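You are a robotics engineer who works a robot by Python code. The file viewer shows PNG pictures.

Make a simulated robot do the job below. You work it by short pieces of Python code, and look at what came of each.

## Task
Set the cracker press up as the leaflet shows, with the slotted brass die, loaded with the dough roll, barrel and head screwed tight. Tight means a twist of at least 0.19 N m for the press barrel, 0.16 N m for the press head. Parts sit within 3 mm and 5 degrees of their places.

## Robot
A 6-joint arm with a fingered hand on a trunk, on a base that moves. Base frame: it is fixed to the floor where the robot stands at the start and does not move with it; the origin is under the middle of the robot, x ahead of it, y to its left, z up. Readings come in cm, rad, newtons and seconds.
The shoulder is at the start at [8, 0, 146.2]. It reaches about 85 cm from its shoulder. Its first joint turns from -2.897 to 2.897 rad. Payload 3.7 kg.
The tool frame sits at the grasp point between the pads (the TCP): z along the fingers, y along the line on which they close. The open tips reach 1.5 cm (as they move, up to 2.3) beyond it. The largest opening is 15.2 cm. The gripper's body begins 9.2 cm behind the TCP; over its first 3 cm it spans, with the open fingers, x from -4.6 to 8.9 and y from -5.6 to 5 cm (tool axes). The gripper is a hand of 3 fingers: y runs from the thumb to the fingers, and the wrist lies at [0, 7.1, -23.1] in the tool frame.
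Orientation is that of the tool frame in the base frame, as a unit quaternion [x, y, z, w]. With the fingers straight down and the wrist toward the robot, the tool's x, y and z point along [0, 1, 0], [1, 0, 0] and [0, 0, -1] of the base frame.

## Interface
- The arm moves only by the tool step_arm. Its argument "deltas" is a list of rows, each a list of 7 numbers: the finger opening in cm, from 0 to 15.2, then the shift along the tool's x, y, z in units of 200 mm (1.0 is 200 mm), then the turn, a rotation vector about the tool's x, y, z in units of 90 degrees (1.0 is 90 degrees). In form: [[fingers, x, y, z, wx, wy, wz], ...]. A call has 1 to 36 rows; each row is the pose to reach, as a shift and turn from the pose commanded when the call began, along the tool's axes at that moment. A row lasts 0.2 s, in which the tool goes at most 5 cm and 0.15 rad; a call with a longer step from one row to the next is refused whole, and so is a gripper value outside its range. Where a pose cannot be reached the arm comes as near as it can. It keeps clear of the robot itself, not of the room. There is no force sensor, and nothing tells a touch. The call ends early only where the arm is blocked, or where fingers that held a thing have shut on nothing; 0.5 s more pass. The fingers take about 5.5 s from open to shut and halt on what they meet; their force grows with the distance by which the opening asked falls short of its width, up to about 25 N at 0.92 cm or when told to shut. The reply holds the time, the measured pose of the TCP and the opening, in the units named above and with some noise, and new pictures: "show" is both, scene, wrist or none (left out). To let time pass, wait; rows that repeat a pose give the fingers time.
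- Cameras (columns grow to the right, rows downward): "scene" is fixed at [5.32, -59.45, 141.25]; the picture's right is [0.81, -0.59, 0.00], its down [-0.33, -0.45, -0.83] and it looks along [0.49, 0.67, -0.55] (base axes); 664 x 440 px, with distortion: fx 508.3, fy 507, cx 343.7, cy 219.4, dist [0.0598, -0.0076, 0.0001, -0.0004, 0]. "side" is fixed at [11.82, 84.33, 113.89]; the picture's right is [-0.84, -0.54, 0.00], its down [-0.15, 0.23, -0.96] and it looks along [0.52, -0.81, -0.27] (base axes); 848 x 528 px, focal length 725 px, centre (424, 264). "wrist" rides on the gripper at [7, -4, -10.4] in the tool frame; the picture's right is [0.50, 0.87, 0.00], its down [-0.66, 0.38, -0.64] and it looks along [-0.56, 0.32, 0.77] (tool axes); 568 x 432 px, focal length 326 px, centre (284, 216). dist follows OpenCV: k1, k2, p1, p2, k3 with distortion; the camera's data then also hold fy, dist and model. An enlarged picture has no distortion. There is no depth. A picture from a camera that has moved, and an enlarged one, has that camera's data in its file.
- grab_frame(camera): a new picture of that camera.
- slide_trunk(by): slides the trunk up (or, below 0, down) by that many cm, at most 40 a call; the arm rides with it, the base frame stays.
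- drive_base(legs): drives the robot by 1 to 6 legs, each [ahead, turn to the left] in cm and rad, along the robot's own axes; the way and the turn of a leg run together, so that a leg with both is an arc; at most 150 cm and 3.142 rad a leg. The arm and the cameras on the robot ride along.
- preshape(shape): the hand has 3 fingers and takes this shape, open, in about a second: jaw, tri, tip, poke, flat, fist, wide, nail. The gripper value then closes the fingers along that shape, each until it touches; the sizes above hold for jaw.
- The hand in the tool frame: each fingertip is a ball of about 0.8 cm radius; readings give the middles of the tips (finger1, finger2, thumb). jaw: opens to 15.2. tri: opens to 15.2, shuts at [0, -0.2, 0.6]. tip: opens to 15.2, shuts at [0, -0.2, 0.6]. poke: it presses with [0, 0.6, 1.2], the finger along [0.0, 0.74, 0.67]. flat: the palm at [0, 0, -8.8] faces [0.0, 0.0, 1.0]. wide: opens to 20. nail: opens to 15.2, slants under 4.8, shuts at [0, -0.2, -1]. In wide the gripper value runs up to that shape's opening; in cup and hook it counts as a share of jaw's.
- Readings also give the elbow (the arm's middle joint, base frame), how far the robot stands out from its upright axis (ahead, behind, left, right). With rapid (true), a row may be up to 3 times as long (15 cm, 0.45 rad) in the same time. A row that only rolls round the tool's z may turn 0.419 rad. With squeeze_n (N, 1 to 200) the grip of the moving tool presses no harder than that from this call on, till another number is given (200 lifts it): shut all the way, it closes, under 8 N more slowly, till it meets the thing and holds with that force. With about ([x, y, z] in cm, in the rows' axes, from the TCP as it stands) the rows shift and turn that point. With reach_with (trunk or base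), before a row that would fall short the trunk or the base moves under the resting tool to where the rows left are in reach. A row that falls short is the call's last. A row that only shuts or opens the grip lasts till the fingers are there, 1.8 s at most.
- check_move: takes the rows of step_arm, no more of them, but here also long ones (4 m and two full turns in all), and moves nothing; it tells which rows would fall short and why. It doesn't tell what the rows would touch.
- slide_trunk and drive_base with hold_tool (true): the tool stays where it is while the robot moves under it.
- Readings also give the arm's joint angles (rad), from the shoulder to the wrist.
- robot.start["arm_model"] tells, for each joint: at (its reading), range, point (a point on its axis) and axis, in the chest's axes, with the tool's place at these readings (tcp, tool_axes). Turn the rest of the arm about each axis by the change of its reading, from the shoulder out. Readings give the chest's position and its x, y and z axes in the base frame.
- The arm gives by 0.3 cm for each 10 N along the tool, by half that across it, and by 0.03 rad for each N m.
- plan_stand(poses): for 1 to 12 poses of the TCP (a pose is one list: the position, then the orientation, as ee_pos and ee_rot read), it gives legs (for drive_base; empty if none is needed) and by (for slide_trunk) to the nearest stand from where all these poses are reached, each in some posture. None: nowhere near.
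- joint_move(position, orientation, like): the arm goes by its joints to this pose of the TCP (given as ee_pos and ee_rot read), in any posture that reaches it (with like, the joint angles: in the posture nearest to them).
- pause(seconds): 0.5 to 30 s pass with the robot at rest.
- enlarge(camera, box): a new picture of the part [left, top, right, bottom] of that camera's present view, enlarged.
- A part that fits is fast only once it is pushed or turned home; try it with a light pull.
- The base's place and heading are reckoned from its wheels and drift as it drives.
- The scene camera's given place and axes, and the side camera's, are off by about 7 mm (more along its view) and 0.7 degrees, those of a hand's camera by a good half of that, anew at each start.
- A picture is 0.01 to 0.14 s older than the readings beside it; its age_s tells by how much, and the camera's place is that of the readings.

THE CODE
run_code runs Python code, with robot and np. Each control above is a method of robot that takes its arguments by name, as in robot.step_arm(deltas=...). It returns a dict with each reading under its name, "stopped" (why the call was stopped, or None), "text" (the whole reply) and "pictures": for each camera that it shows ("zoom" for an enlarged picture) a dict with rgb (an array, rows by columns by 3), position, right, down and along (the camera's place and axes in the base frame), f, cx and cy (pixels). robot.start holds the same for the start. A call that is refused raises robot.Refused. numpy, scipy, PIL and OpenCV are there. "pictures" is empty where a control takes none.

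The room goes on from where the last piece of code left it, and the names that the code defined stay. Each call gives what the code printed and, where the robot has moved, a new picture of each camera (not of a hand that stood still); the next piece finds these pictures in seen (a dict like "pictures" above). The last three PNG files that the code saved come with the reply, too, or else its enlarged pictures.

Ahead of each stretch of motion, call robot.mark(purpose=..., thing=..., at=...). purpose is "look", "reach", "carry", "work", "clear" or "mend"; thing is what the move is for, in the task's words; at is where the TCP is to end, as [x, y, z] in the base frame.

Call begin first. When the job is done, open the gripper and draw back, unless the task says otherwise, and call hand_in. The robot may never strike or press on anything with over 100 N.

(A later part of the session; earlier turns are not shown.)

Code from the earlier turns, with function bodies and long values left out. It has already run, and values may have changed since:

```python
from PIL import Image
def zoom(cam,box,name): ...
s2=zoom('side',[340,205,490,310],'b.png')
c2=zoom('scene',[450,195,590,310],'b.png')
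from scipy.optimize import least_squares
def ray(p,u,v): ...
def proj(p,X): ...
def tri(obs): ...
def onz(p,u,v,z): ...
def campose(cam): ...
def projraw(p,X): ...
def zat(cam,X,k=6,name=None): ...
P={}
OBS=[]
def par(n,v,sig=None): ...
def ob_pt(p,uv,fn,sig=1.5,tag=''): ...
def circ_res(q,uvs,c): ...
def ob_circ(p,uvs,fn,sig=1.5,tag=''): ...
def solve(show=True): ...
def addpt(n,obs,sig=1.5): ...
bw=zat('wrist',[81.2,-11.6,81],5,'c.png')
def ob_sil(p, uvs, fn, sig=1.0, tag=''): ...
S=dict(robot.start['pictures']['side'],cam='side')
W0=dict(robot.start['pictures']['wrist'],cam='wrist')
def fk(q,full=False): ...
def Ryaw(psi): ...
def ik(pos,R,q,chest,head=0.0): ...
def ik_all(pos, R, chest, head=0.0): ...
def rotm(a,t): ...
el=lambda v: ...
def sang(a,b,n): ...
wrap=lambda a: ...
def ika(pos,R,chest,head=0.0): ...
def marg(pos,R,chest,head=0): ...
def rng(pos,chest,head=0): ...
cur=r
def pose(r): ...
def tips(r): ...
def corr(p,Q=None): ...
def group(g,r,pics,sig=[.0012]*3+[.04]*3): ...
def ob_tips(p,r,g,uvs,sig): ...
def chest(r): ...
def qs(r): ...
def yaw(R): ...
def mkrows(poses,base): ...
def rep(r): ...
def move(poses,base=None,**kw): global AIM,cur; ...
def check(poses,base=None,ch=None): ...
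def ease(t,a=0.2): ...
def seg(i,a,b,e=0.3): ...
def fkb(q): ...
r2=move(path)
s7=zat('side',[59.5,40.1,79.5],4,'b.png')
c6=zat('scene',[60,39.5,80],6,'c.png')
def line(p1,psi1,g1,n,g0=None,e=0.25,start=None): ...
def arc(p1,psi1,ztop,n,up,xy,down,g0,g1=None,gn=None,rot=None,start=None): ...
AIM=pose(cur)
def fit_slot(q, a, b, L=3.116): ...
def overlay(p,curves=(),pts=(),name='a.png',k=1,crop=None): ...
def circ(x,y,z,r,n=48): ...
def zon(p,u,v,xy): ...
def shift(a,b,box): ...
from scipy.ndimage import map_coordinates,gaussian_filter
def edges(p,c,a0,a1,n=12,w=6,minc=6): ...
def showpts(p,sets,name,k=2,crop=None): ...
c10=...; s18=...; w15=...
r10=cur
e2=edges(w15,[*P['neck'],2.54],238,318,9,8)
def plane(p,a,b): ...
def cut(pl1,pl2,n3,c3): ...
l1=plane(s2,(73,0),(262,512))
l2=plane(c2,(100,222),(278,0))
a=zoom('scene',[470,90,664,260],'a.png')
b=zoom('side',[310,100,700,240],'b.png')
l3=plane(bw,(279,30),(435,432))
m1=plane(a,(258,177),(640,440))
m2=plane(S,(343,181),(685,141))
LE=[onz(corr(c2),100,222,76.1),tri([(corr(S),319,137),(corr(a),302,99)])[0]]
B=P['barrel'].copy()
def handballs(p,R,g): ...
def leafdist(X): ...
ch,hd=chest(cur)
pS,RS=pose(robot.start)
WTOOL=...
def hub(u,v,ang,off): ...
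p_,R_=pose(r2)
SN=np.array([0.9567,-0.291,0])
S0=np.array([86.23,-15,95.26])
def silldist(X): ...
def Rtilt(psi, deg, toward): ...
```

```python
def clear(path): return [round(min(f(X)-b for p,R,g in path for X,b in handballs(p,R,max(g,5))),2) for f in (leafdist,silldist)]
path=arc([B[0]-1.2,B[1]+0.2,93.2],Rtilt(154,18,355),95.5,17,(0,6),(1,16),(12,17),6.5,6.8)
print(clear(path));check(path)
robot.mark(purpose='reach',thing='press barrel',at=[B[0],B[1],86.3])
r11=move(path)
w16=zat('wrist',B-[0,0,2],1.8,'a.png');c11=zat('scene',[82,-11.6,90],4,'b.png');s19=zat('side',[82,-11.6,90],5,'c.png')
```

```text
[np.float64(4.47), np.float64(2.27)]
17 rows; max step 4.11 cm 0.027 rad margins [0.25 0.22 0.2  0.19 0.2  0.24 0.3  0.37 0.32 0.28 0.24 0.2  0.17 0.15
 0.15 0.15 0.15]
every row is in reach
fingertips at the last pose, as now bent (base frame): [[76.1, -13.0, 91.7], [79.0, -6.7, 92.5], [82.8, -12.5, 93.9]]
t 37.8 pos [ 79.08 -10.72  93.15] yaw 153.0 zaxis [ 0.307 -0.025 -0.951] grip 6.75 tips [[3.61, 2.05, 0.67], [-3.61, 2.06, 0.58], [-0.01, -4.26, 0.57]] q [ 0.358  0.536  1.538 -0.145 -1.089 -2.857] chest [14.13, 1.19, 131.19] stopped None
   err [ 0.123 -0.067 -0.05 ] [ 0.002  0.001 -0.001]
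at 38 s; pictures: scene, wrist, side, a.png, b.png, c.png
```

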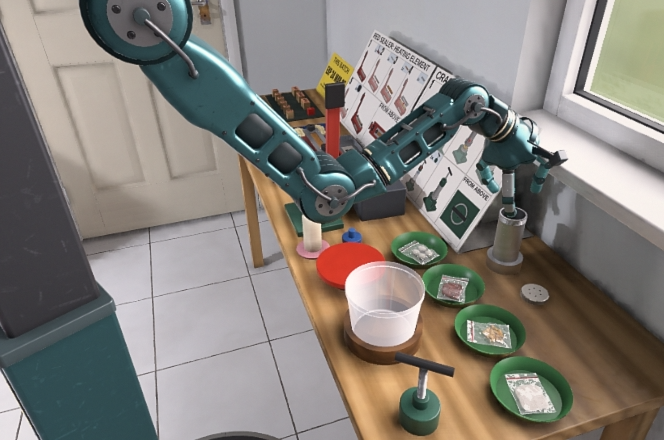

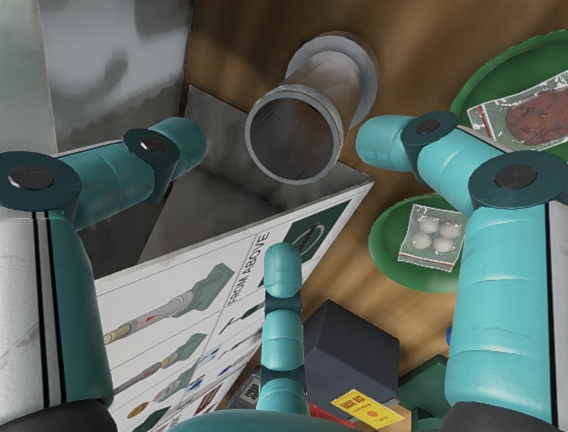

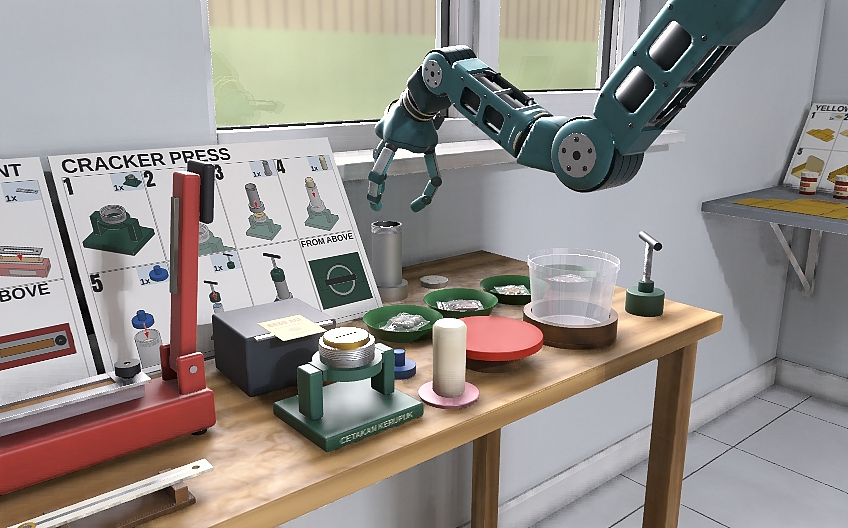

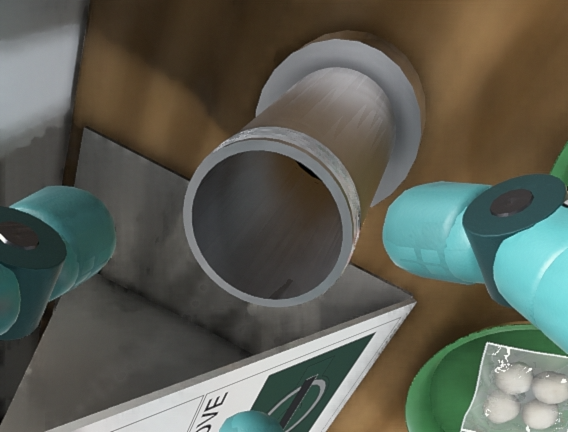

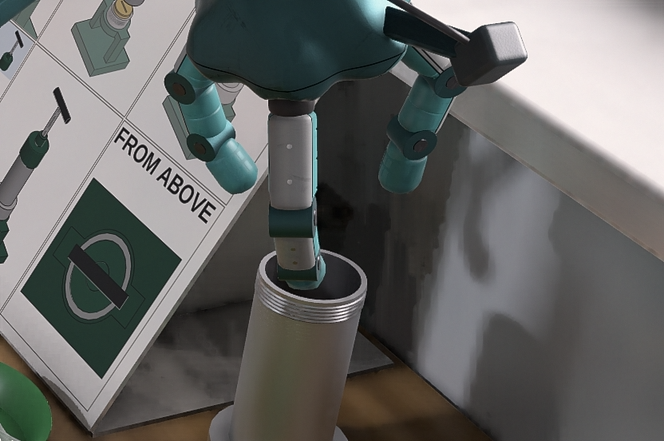

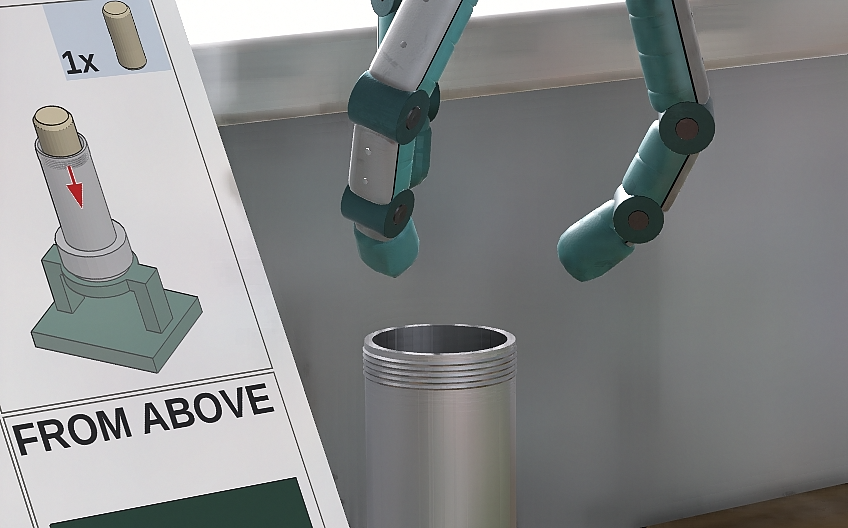

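```python
group('g11',r11,[w16])
print(proj(corr(w16),P['barrel']))
ob_circ(w16,[(191,218),(264,150),(342,228),(272,299)],lambda Q:[*Q['barrel'],Q['barrel_r'][1]],1,tag='barrel w16 i')
ob_circ(w16,[(183,218),(272,307)],lambda Q:[*Q['barrel'],Q['barrel_r'][0]],1,tag='barrel w16 o')
ob_circ(w16,[(338,39),(422,125),(257,110)],lambda Q:[*Q['barrel'][:2],Q['barrel_z'][0],Q['barrel_r'][2]],1.5,tag='collar w16')
ob_tips(s19,r11,'g11',[(583,254),(390,249),None],4);ob_tips(c11,r11,'g11',[None,(238,174),(399,175)],3)
SD=solve(False);print(P['barrel'],SD['barrel'],P['barrel_r'],P['barrel_z'],P['neck'],P['zt'],P['g11'])
for t,f in OBS[-7:]: print(t,f(P).round(1))
B=P['barrel'].copy()
print(onz(corr(w16),416,302,76.1),LE)
l4=plane(w16,(416,302),(100,420))
for z in (85,90): print(cut(l4,l2,[0,0,1],z),cut(l4,l1,[0,0,1],z))
OFF=np.array([0.12,-0.04,0])
path=[];p0=AIM[0]
for i in range(1,13):
    z=p0[2]+(86.3-p0[2])*seg(i,0,12,0.2);xy=p0[:2]+(B[:2]-OFF[:2]-p0[:2])*seg(i,0,6)
    path.append((np.r_[xy,z],Rtilt(154+2*seg(i,0,12),18*(1-seg(i,6,12)),355),6.8-0.6*seg(i,6,12)))
for s in path: print(s[0],clear([s]))
check(path)
```

```text
[264.433 237.196]
[ 80.184 -11.029  88.524] [0.066 0.064 0.109] [2.508 2.242 3.476] [78.443] [58.382 27.145 85.02 ] [76.05] [ 0.    -0.     0.    -0.003  0.022  0.018]
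barrel w16 i [-0.3 -0.3  0.4  0.5]
barrel w16 o [ 0. -0.]
collar w16 [-0.2 -1.1  0.8]
tip g11side [-0.7  0.1]
tip g11side [-0.9 -0.1]
tip g11scene [-0.6  0.3]
tip g11scene [-0.6 -0.2]
[74.989 -2.764 76.1  ] [array([75.674, -2.698, 76.1  ]), array([ 90.394,  -6.634, 102.327])]
[77.413 -6.248 85.   ] [80.058 -4.169 85.   ]
[79.014 -8.018 90.   ] [82.989 -4.893 90.   ]
[ 79.03  -10.675  93.05 ] [np.float64(4.35), np.float64(2.2)]
[ 79.247 -10.741  92.601] [np.float64(4.01), np.float64(1.97)]
[ 79.51  -10.821  91.906] [np.float64(3.55), np.float64(1.74)]
[ 79.774 -10.901  91.188] [np.float64(3.12), np.float64(1.59)]
[ 79.991 -10.967  90.469] [np.float64(2.75), np.float64(1.36)]
[ 80.064 -10.989  89.75 ] [np.float64(2.51), np.float64(1.28)]
[ 80.064 -10.989  89.031] [np.float64(2.31), np.float64(1.16)]
[ 80.064 -10.989  88.312] [np.float64(2.15), np.float64(0.97)]
[ 80.064 -10.989  87.594] [np.float64(1.99), np.float64(1.25)]
[ 80.064 -10.989  86.899] [np.float64(1.73), np.float64(1.83)]
[ 80.064 -10.989  86.45 ] [np.float64(1.57), np.float64(1.87)]
[ 80.064 -10.989  86.3  ] [np.float64(1.53), np.float64(1.64)]
12 rows; max step 0.77 cm 0.075 rad margins [0.15 0.15 0.15 0.15 0.15 0.15 0.14 0.13 0.12 0.12 0.11 0.11]
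every row is in reach
fingertips at the last pose, as now bent (base frame): [[76.8, -13.5, 85.8], [79.7, -6.9, 85.8], [84.0, -12.8, 85.8]]
at 38 s; pictures: scene, wrist, side
```

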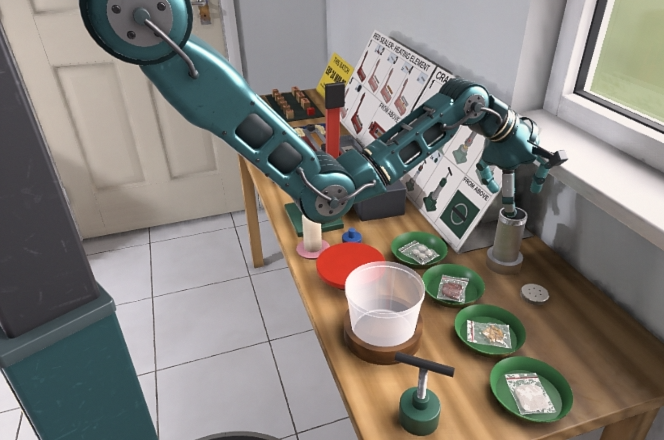

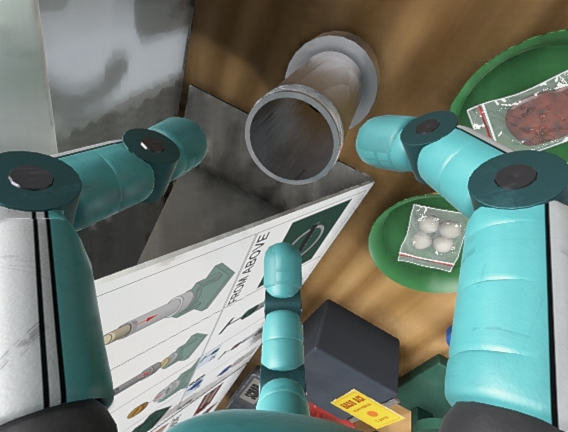

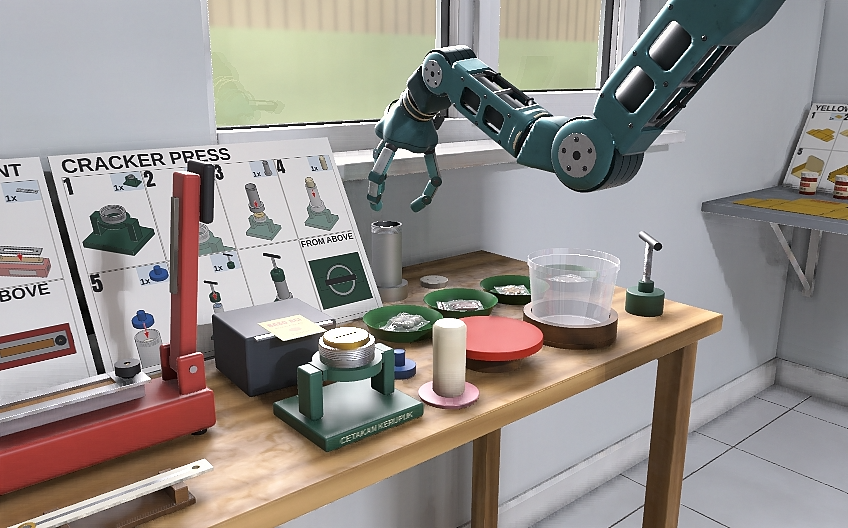

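```python
pl=path[-1]
r12=move(path+[(pl[0],pl[1],5.7),(pl[0],pl[1],0),(pl[0],pl[1],0)],squeeze_n=14)
w17=zoom('wrist',[130,40,438,300],'a.png');w17['cam']='wrist';c12=zat('scene',[81.2,-11.6,83],4.5,'b.png');s20=zat('side',[81.2,-11.6,82],5,'c.png')
```

```text
t 42.1 pos [ 80.12 -11.13  86.3 ] yaw 155.9 zaxis [-0.001 -0.003 -1.   ] grip 4.76 tips [[2.72, 1.45, 0.52], [-2.8, 1.57, 0.51], [-0.01, -2.71, 0.56]] q [ 0.347  0.778  0.927 -0.166 -1.026 -2.885] chest [14.09, 1.22, 131.25] stopped None
   err [ 0.056 -0.141  0.   ] [-0.003  0.001 -0.001]
at 42 s; pictures: scene, wrist, side, a.png, b.png, c.png
```

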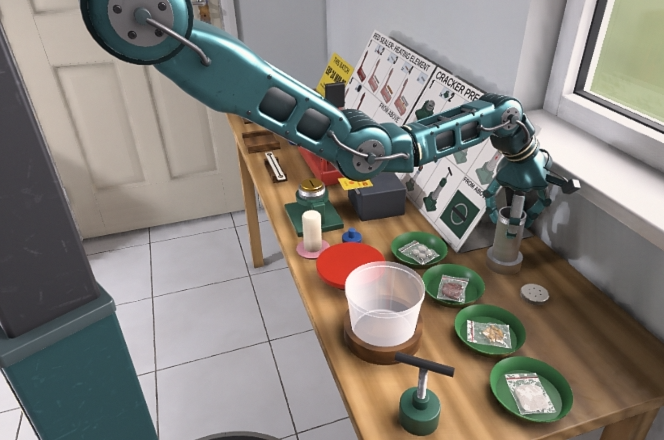

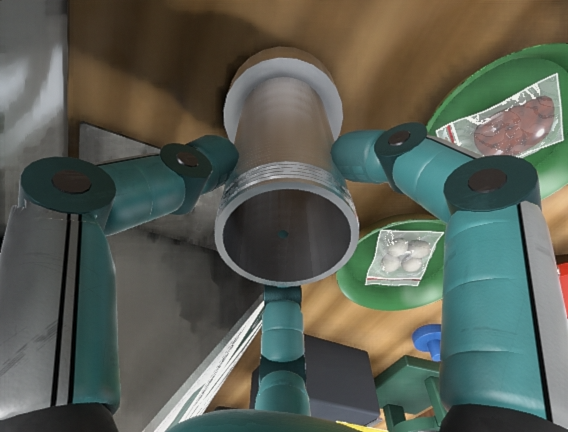

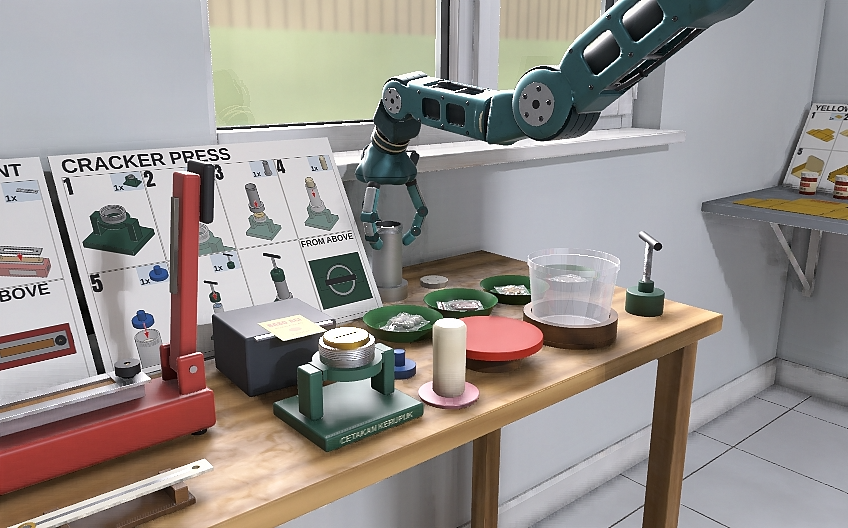

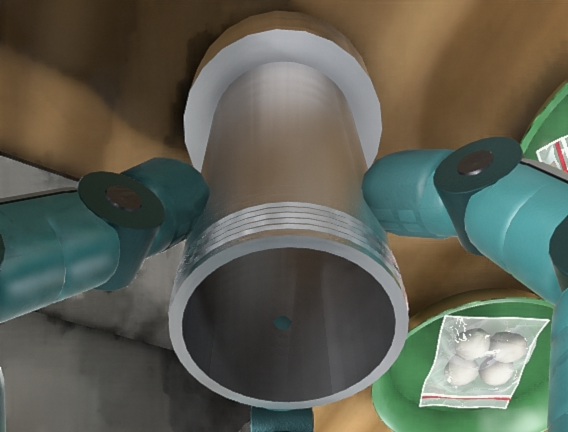

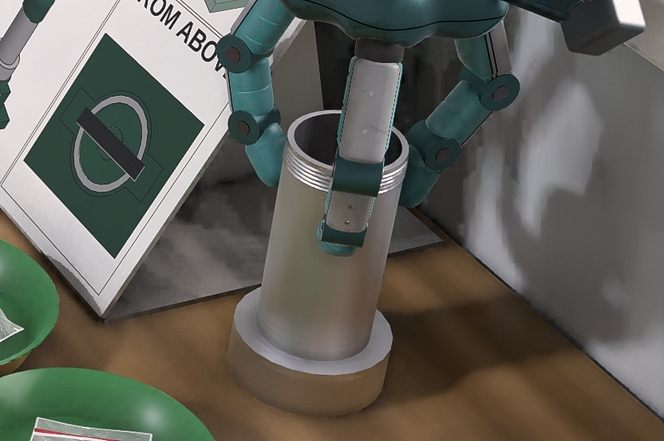

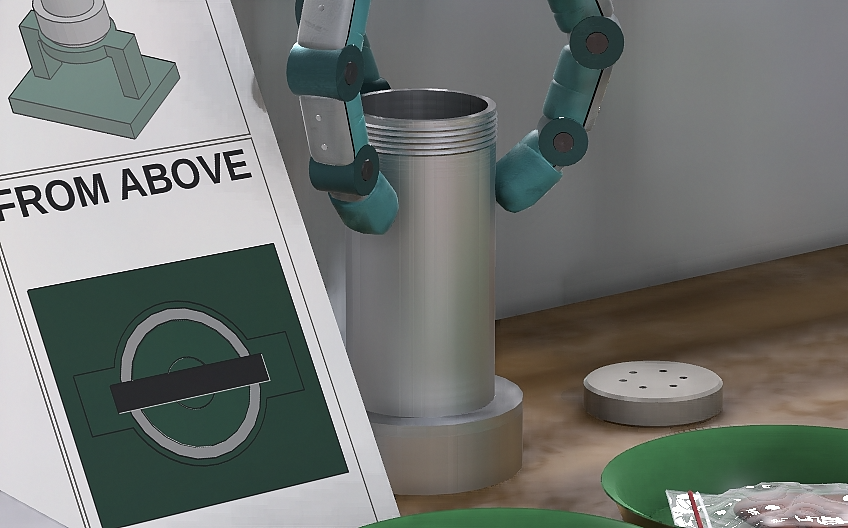

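```python
N=P['neck'].copy()
robot.mark(purpose='carry',thing='press barrel',at=[N[0],N[1],95.0])
p0=AIM[0]
path=arc([p0[0]-2.2,p0[1]+0.2,p0[2]+4],156,p0[2]+4,7,(0,7),(1,6),(6,7),0)
print(clear(path))
r=move(path)
w18=zoom('wrist',[130,40,438,300],'a.png');w18['cam']='wrist'
sh=shift(w17,w18,(190,200,390,400));print(sh)
if r['stopped'] is None and abs(sh[1])<12:
    pa=pose(cur)[0];za=cur['chest position'][2]
    cur=robot.slide_trunk(by=16.6);rep(cur)
    AIM=(AIM[0]+[0,0,16.6],AIM[1]);print(pose(cur)[0]-AIM[0],cur['trunk travel left (down, up)'])
    r13=cur
    w19=zoom('wrist',[130,40,438,300],'a.png');w19['cam']='wrist';print(shift(w17,w19,(190,200,390,400)))
    X=AIM[0]+[1,-0.6,-5.5];c13=zat('scene',X,4,'b.png');s21=zat('side',X,5,'c.png')
```

```text
[np.float64(1.93), np.float64(1.64)]
t 44.0 pos [ 78.16 -10.79  90.35] yaw 155.9 zaxis [-0.001 -0.003 -1.   ] grip 4.76 tips [[2.84, 1.65, 0.52], [-2.8, 1.57, 0.51], [-0.01, -2.71, 0.56]] q [ 0.353  0.712  1.211 -0.147 -1.241 -2.929] chest [14.11, 1.21, 131.26] stopped None
   err [ 0.296 -0.001  0.05 ] [-0.003  0.001 -0.001]
[ 0.083 -0.267  0.908]
t 46.6 pos [ 78.13 -10.85 106.77] yaw 155.9 zaxis [-0.002 -0.001 -1.   ] grip 4.76 tips [[2.76, 1.55, 0.52], [-2.8, 1.57, 0.51], [-0.01, -2.71, 0.56]] q [ 0.351  0.712  1.21  -0.147 -1.239 -2.927] chest [14.11, 1.17, 147.71] stopped None
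[ 0.266 -0.061 -0.13 ] [-83.8, 0.2]
[-0.36  -0.686  0.797]
at 47 s; pictures: scene, wrist, side, a.png, b.png, c.png
```

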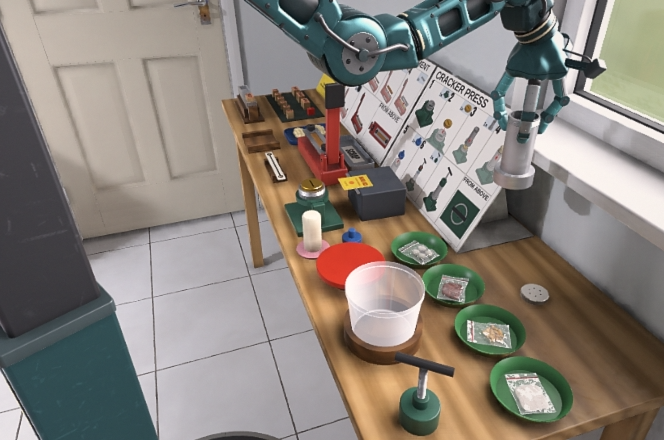

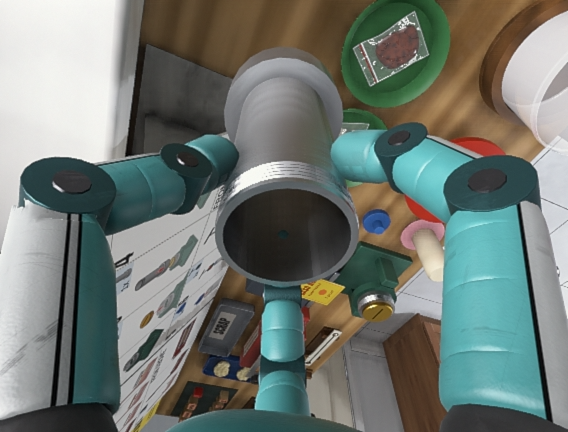

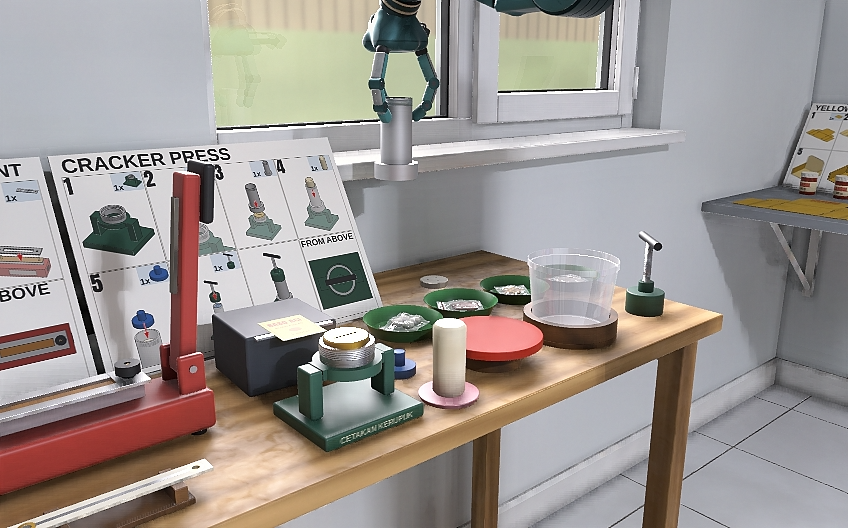

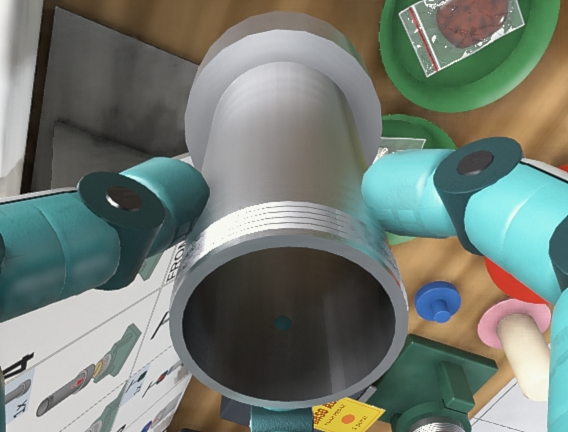

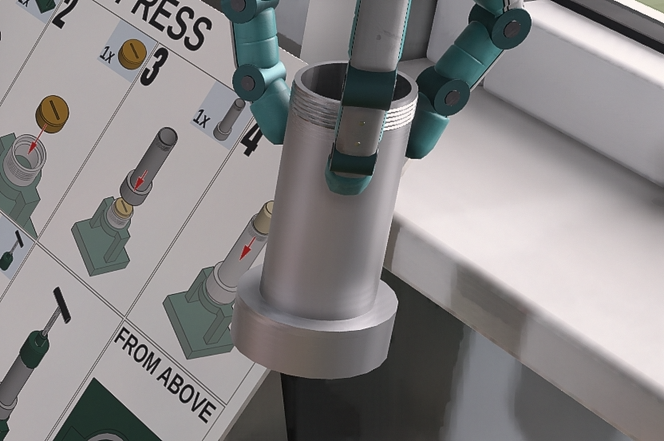

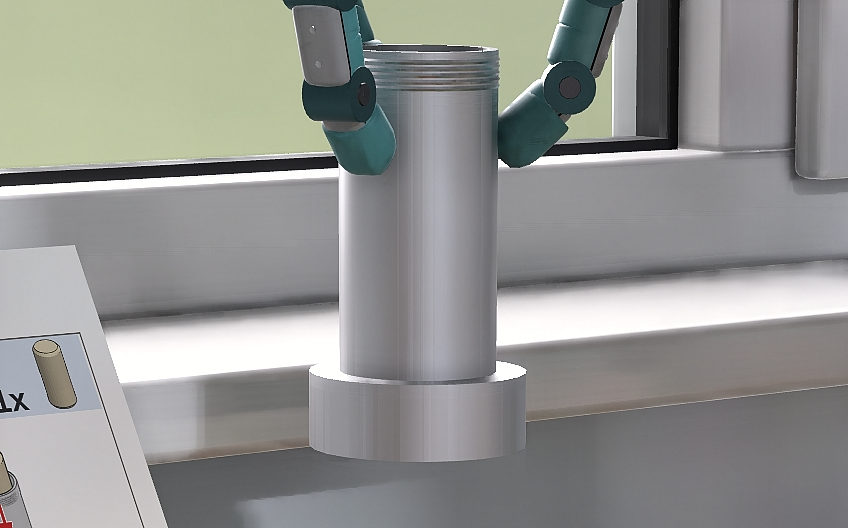

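```python
path=arc([N[0]-0.12,N[1]+0.05,96.8],203,AIM[0][2],19,(0,1),(0,17),(2,19),0)
check(path)
r14=move(path)
X=[59.08,26.4,88.5]
s22=zat('side',X,3.2,'a.png');c14=zat('scene',X,5.5,'b.png');w20=zoom('wrist',[130,10,438,300],'c.png');w20['cam']='wrist'
```

```text
19 rows; max step 3.69 cm 0.060 rad margins [ 0.07  0.05  0.03 -0.   -0.02 -0.02 -0.01 -0.    0.01  0.03  0.05  0.08
  0.1   0.1   0.1   0.1   0.1   0.1   0.1 ]
every row is in reach
fingertips at the last pose, as now bent (base frame): [[58.1, 24.1, 96.3], [55.9, 29.1, 96.3], [61.0, 28.2, 96.3]]
t 50.9 pos [58.53 27.16 96.83] yaw 202.7 zaxis [-0.003 -0.001 -1.   ] grip 4.64 tips [[2.76, 1.56, 0.48], [-2.8, 1.57, 0.51], [-0.01, -2.71, 0.56]] q [-0.485  0.234  1.646 -0.159 -1.203 -2.902] chest [14.08, 1.26, 147.63] stopped None
   err [ 0.268 -0.035  0.03 ] [-0.001  0.003 -0.004]
at 51 s; pictures: scene, wrist, side, a.png, b.png, c.png
```

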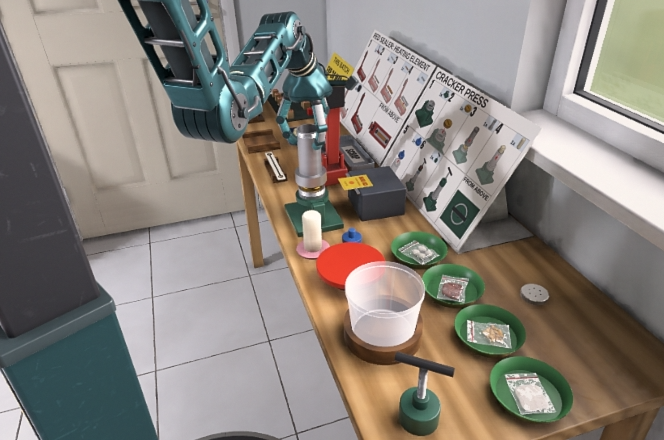

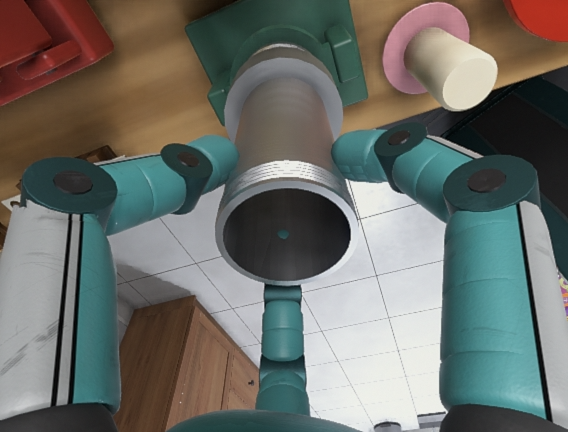

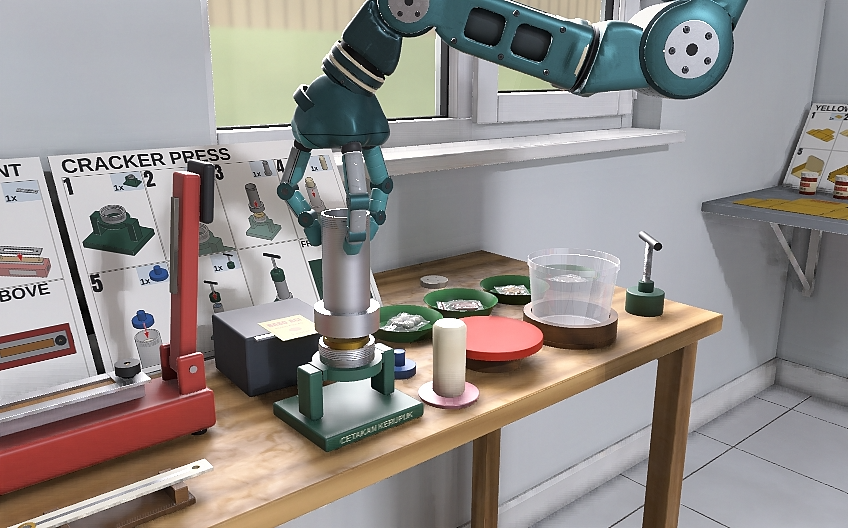

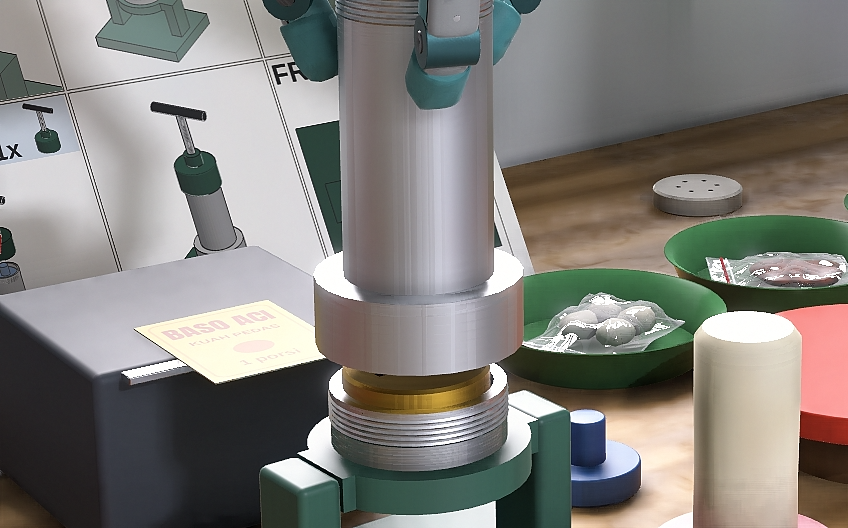

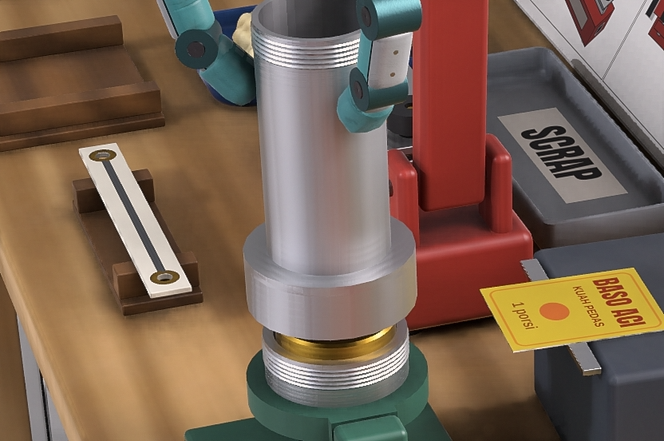

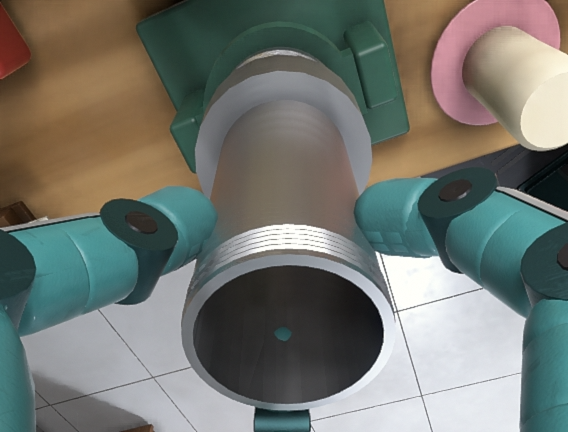

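```python
def sil(p,xy,z,r,w=7,hz=0.25):
    q=corr(p);im=gaussian_filter(p['rgb'].astype(float),(0.7,0.7,0))
    v=np.array(xy)-q['position'][:2];v/=np.linalg.norm(v);n=np.array([v[1],-v[0]])
    sc=np.linalg.norm(proj(q,np.r_[xy+n,z])-proj(q,np.r_[xy,z]))
    s=np.arange(-w,w+.01,0.2)/sc;res=[];st=[]
    for sg in (-1,1):
        prof=0
        for dz in np.linspace(-hz,hz,9):
            X=np.c_[np.array(xy)+np.outer(sg*r+s,n),np.full(len(s),z+dz)];uv=proj(q,X)-0.5
            prof=prof+np.array([map_coordinates(im[...,k],[uv[:,1],uv[:,0]],order=1) for k in range(3)])/9
        g=np.linalg.norm(prof[:,6:]-prof[:,:-6],axis=0);i=g.argmax();res.append(sg*r+s[i+3]);st.append(int(g[i]))
    return n,(res[0]+res[1])/2,(res[1]-res[0])/2,st
def axis_at(pics,xy,z,r,w=7,hz=0.25):
    xy=np.array(xy[:2]);o=[sil(p,xy,z,r,w,hz) for p in pics]
    d=np.linalg.lstsq(np.array([a[0] for a in o]),np.array([a[1] for a in o]),rcond=None)[0]
    print('z',round(z,2),'off',d,'lateral',[round(float(a[1]),3) for a in o],'r',[round(float(a[2]),2) for a in o],[a[3] for a in o])
    return xy+d
def look(z,k1=3.2,k2=5.5):
    X=[59.08,26.4,z-1.3];return [zat('side',X,k1,'a.png'),zat('scene',X,k2,'b.png')]
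pp=[s22,c14]
for z,r_ in ((83.4,3.0),(87.2,3.47),(88.2,3.47),(90.5,2.5),(92,2.5),(93.5,2.5),(94.5,2.5)): axis_at(pp,N,z,r_)
pp=look(86,6,10)
for z,r_ in ((83.4,3.0),(87.2,3.47),(88.2,3.47)): axis_at(pp,N,z,r_,10)
print(N)
```

```text
z 83.4 off [-0.002 -0.003] lateral [0.003, 0.0] r [3.0, 3.01] [[191, 139], [68, 72]]
z 87.2 off [-0.086 -0.054] lateral [0.101, -0.045] r [3.5, 3.51] [[128, 57], [54, 78]]
z 88.2 off [-0.095 -0.053] lateral [0.107, -0.053] r [3.5, 3.51] [[122, 34], [40, 49]]
z 90.5 off [-0.127 -0.091] lateral [0.156, -0.06] r [2.55, 2.53] [[112, 64], [24, 48]]
z 92 off [-0.116 -0.082] lateral [0.142, -0.056] r [2.52, 2.53] [[129, 136], [31, 52]]
z 93.5 off [-0.123 -0.078] lateral [0.144, -0.064] r [2.51, 2.52] [[125, 34], [33, 92]]
z 94.5 off [-0.117 -0.1  ] lateral [0.154, -0.047] r [2.52, 2.54] [[71, 27], [29, 38]]
z 83.4 off [-0.001 -0.002] lateral [0.002, -0.0] r [3.0, 3.0] [[167, 155], [50, 56]]
z 87.2 off [-0.081 -0.05 ] lateral [0.095, -0.043] r [3.5, 3.51] [[111, 57], [44, 70]]
z 88.2 off [-0.087 -0.054] lateral [0.102, -0.045] r [3.5, 3.51] [[118, 34], [33, 34]]
[58.382 27.145 85.02 ]
at 51 s; pictures: a.png, b.png
```

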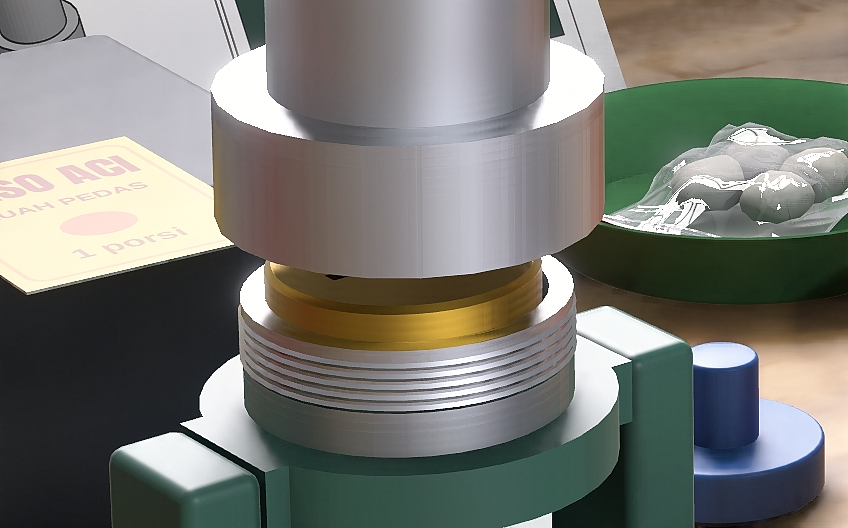

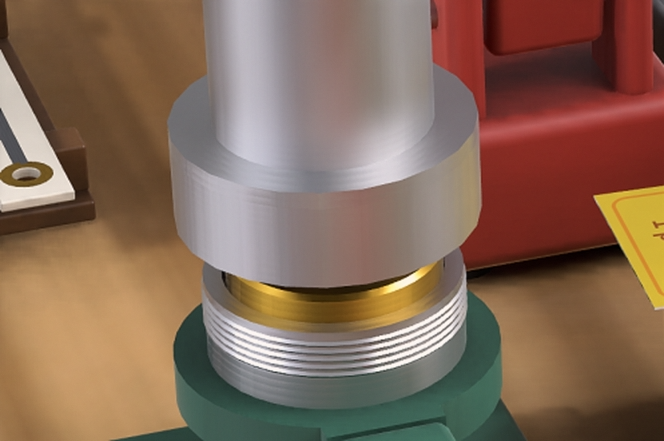

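```python
def height(p,xy,z,r,w=10):
    q=corr(p);az=np.degrees(np.arctan2(*(q['position'][:2]-xy[:2])[::-1]))
    e=edges(p,[xy[0],xy[1],z,r],az-40,az+40,15,w)
    s=least_squares(lambda x:circ_res(q,e,[xy[0],xy[1],x[0],r]),[z],loss='cauchy',f_scale=0.7)
    return round(float(s.x[0]),3),int((np.abs(s.fun)<1.5).sum())
print([height(p,N+[-.08,-.05,0],86.58,3.5) for p in pp],[height(p,N+[-.08,-.05,0],88.98,3.5) for p in pp])
AIM=(AIM[0]+[0.25,-0.03,0],AIM[1])
p=AIM[0]+[0.10,0.07,-1.95]
path=[(np.r_[p[:2],a[2]],R,g) for a,R,g in line(p,203,0,7)]
r=move(path)
pp=look(86,6,10)
for z,r_ in ((85.4,3.5),(86.4,3.5),(89,2.5)): axis_at(pp,N,z,r_,10)
print([height(p,N,84.7,3.5,20) for p in pp],[height(p,N,87.1,3.5,20) for p in pp])
```

```text
[(86.554, 15), (86.529, 8)] [(88.96, 14), (88.931, 14)]
t 52.8 pos [58.63 27.2  94.8 ] yaw 202.7 zaxis [-0.004 -0.002 -1.   ] grip 4.64 tips [[2.76, 1.56, 0.48], [-2.8, 1.57, 0.51], [-0.01, -2.71, 0.56]] q [-0.485  0.229  1.578 -0.164 -1.129 -2.89 ] chest [14.09, 1.27, 147.63] stopped None
   err [ 0.018 -0.035 -0.05 ] [-0.002  0.004 -0.004]
z 85.4 off [-0.005  0.032] lateral [-0.016, -0.021] r [3.5, 3.5] [[84, 115], [14, 65]]
z 86.4 off [-0.011  0.017] lateral [-0.002, -0.018] r [3.5, 3.5] [[129, 23], [34, 64]]
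z 89 off [-0.024  0.008] lateral [0.014, -0.025] r [2.53, 2.52] [[47, 114], [26, 60]]
[(84.442, 3), (84.221, 7)] [(86.961, 6), (86.929, 13)]
at 53 s; pictures: scene, wrist, side, a.png, b.png
```

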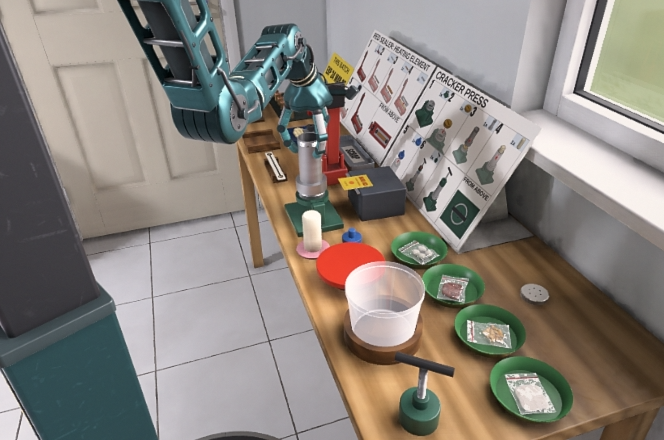

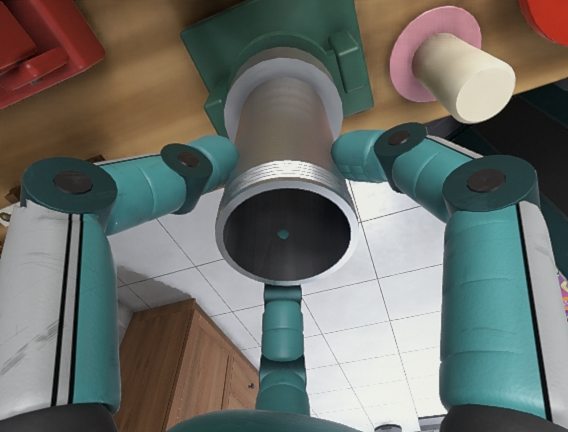

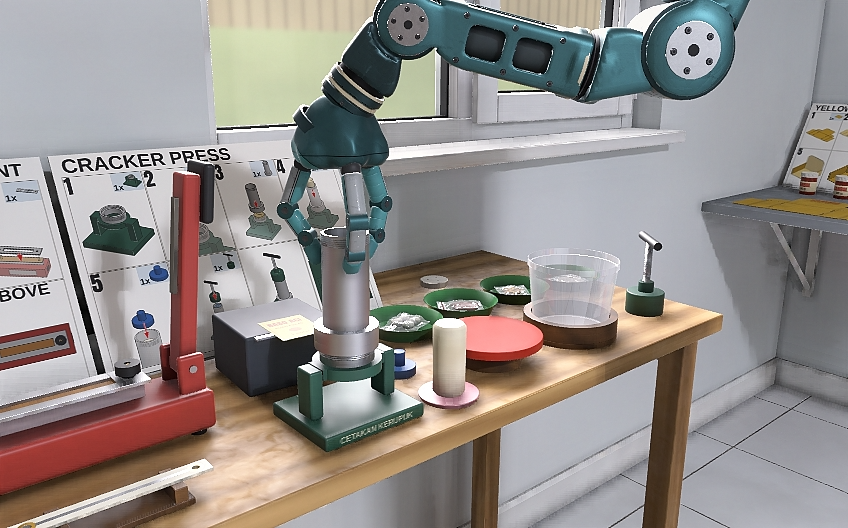

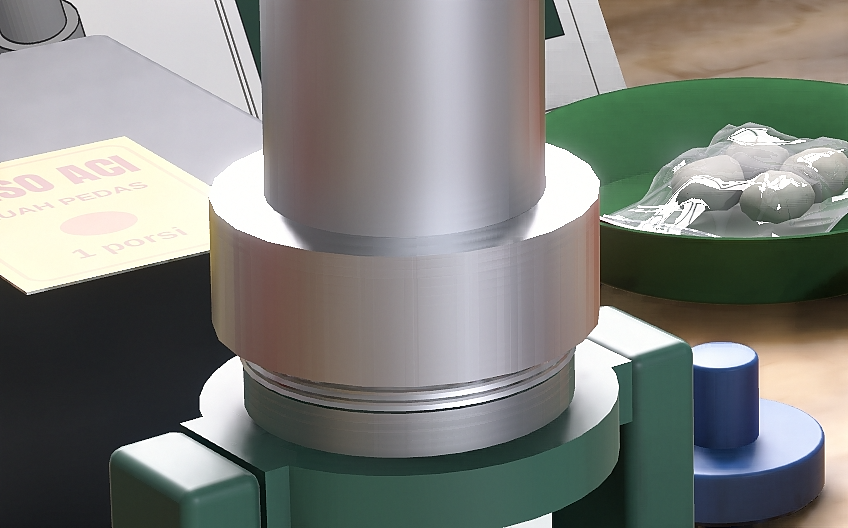

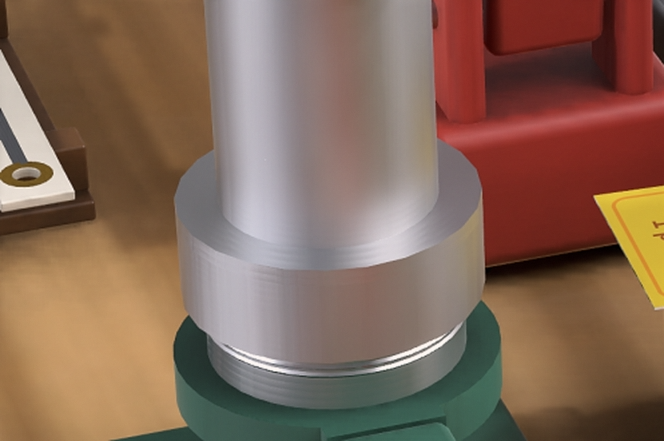

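```python
r=move(line(AIM[0]+[0,0,-0.6],203,0,3))
pp=look(86,6,10)
for z,r_ in ((85.0,3.5),(86.0,3.5),(89,2.5)): axis_at(pp,N,z,r_,10)
print([height(p,N,86.5,3.5,16) for p in pp])
w21=zoom('wrist',[130,10,438,300],'c.png');w21['cam']='wrist';print(shift(w20,w21,(200,225,380,410)))
```

```text
t 53.9 pos [58.7  27.3  94.25] yaw 202.7 zaxis [-0.004 -0.002 -1.   ] grip 4.64 tips [[2.76, 1.56, 0.48], [-2.8, 1.57, 0.51], [-0.01, -2.71, 0.56]] q [-0.485  0.229  1.557 -0.166 -1.112 -2.887] chest [14.11, 1.28, 147.63] stopped None
   err [0.088 0.065 0.   ] [-0.002  0.004 -0.004]
z 85.0 off [0.007 0.006] lateral [-0.009, 0.002] r [3.5, 3.51] [[70, 84], [11, 72]]
z 86.0 off [0.007 0.003] lateral [-0.007, 0.005] r [3.5, 3.5] [[66, 60], [25, 66]]
z 89 off [0.001 0.007] lateral [-0.005, -0.002] r [2.52, 2.52] [[100, 105], [27, 64]]
[(86.433, 13), (86.447, 15)]
[-0.866 -0.079  0.993]
at 54 s; pictures: scene, wrist, side, a.png, b.png, c.png
```

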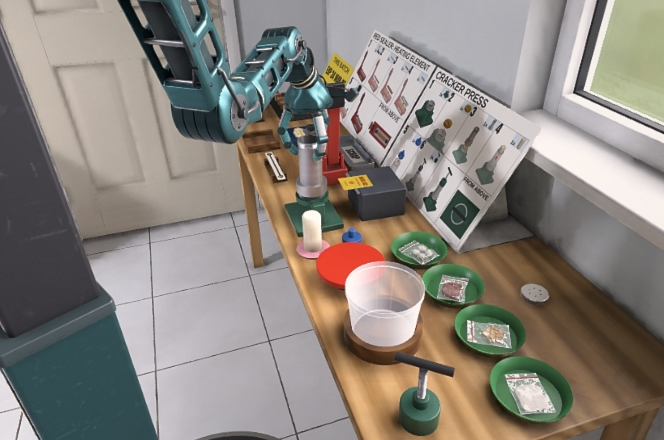

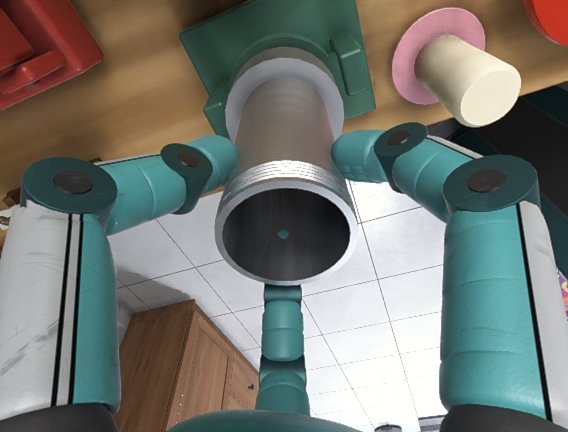

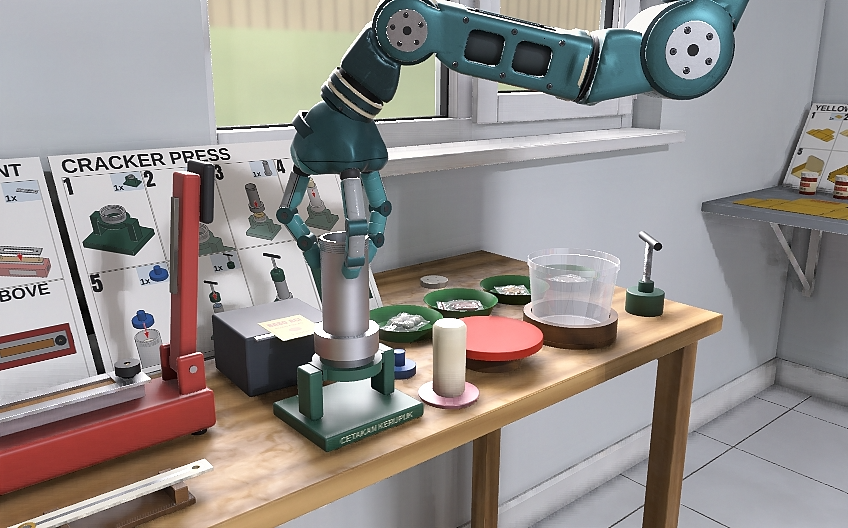

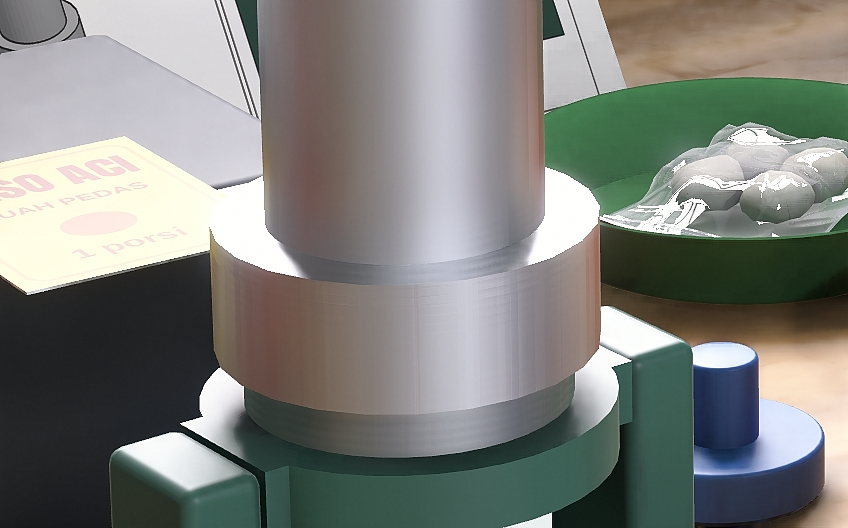

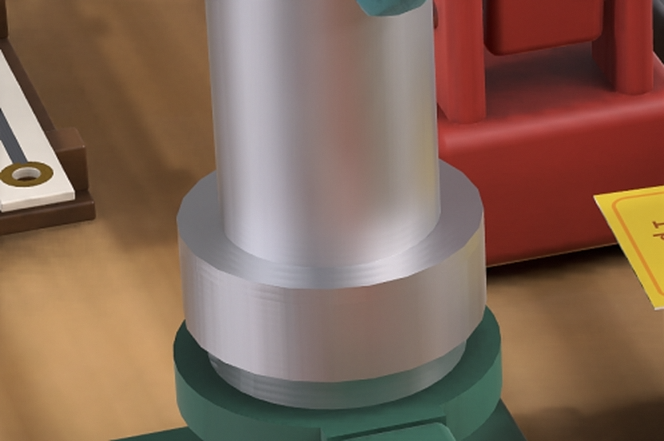

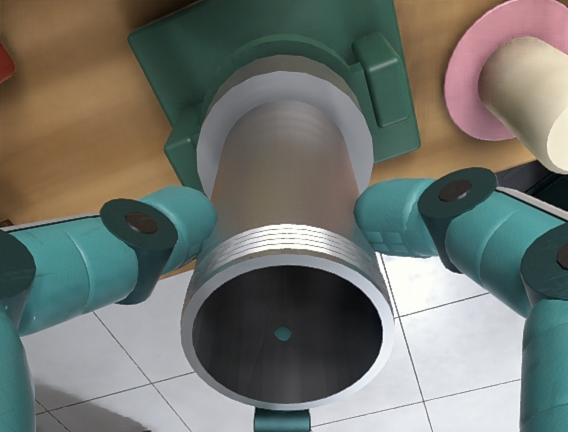

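```python
CT=np.array([0,0.29,0]);AX=AIM[0]+AIM[1]@CT;print(AX)
ch,hd=chest(cur);print([(psi,round(marg([N[0],N[1],94],Ryaw(psi),ch,hd),2)) for psi in range(70,110,5)])
def stroke(psi0,psi1,z0,z1,g=0,step=12,ct=None,ax=None):
    ct=CT if ct is None else ct;ax=AX if ax is None else ax
    n=max(2,int(np.ceil(abs(psi1-psi0)/step/0.85)));out=[]
    for i in range(1,n+1):
        s=seg(i,0,n,0.15);R=Ryaw(psi0+(psi1-psi0)*s)
        out.append((np.r_[ax[:2],z0+(z1-z0)*s]-R@ct,R,g))
    return out
ST0=zat('side',[57,28,76],5)
def state(zg,r_=3.5,zl=86):
    global pp,ww
    pp=look(zl,6,10);st=zat('side',[57,28,76],5)
    ww=zoom('wrist',[130,10,438,300],'c.png');ww['cam']='wrist'
    hs=[height(p,N,zg,r_,12) for p in pp];ss=shift(ST0,st,(400,240,720,380))
    print('heights',hs,'stand shift',ss)
    return hs[0][0],ss
robot.mark(purpose='work',thing='press barrel',at=[N[0],N[1],94.0])
r=move(stroke(203,158,94.25,94.05))
h,ss=state(86.4)
Image.fromarray(ST0['rgb']).save('b.png')
```

```text
[58.346 27.122 94.25 ]
[(70, np.float64(-0.05)), (75, np.float64(-0.03)), (80, np.float64(-0.01)), (85, np.float64(0.01)), (90, np.float64(0.03)), (95, np.float64(0.06)), (100, np.float64(0.09)), (105, np.float64(0.12))]
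t 55.4 pos [58.6  27.1  94.19] yaw 157.7 zaxis [ 0.003  0.002 -1.   ] grip 4.63 tips [[2.71, 1.44, 0.49], [-2.8, 1.57, 0.51], [-0.01, -2.71, 0.56]] q [-0.592  0.323  1.412 -0.628 -1.419 -2.018] chest [14.06, 1.26, 147.63] stopped None
   err [-0.014  0.087  0.14 ] [ 0.002 -0.003 -0.005]
heights [(86.407, 11), (86.419, 14)] stand shift [0.012 0.008 0.999]
at 55 s; pictures: scene, wrist, side, a.png, c.png, b.png
```

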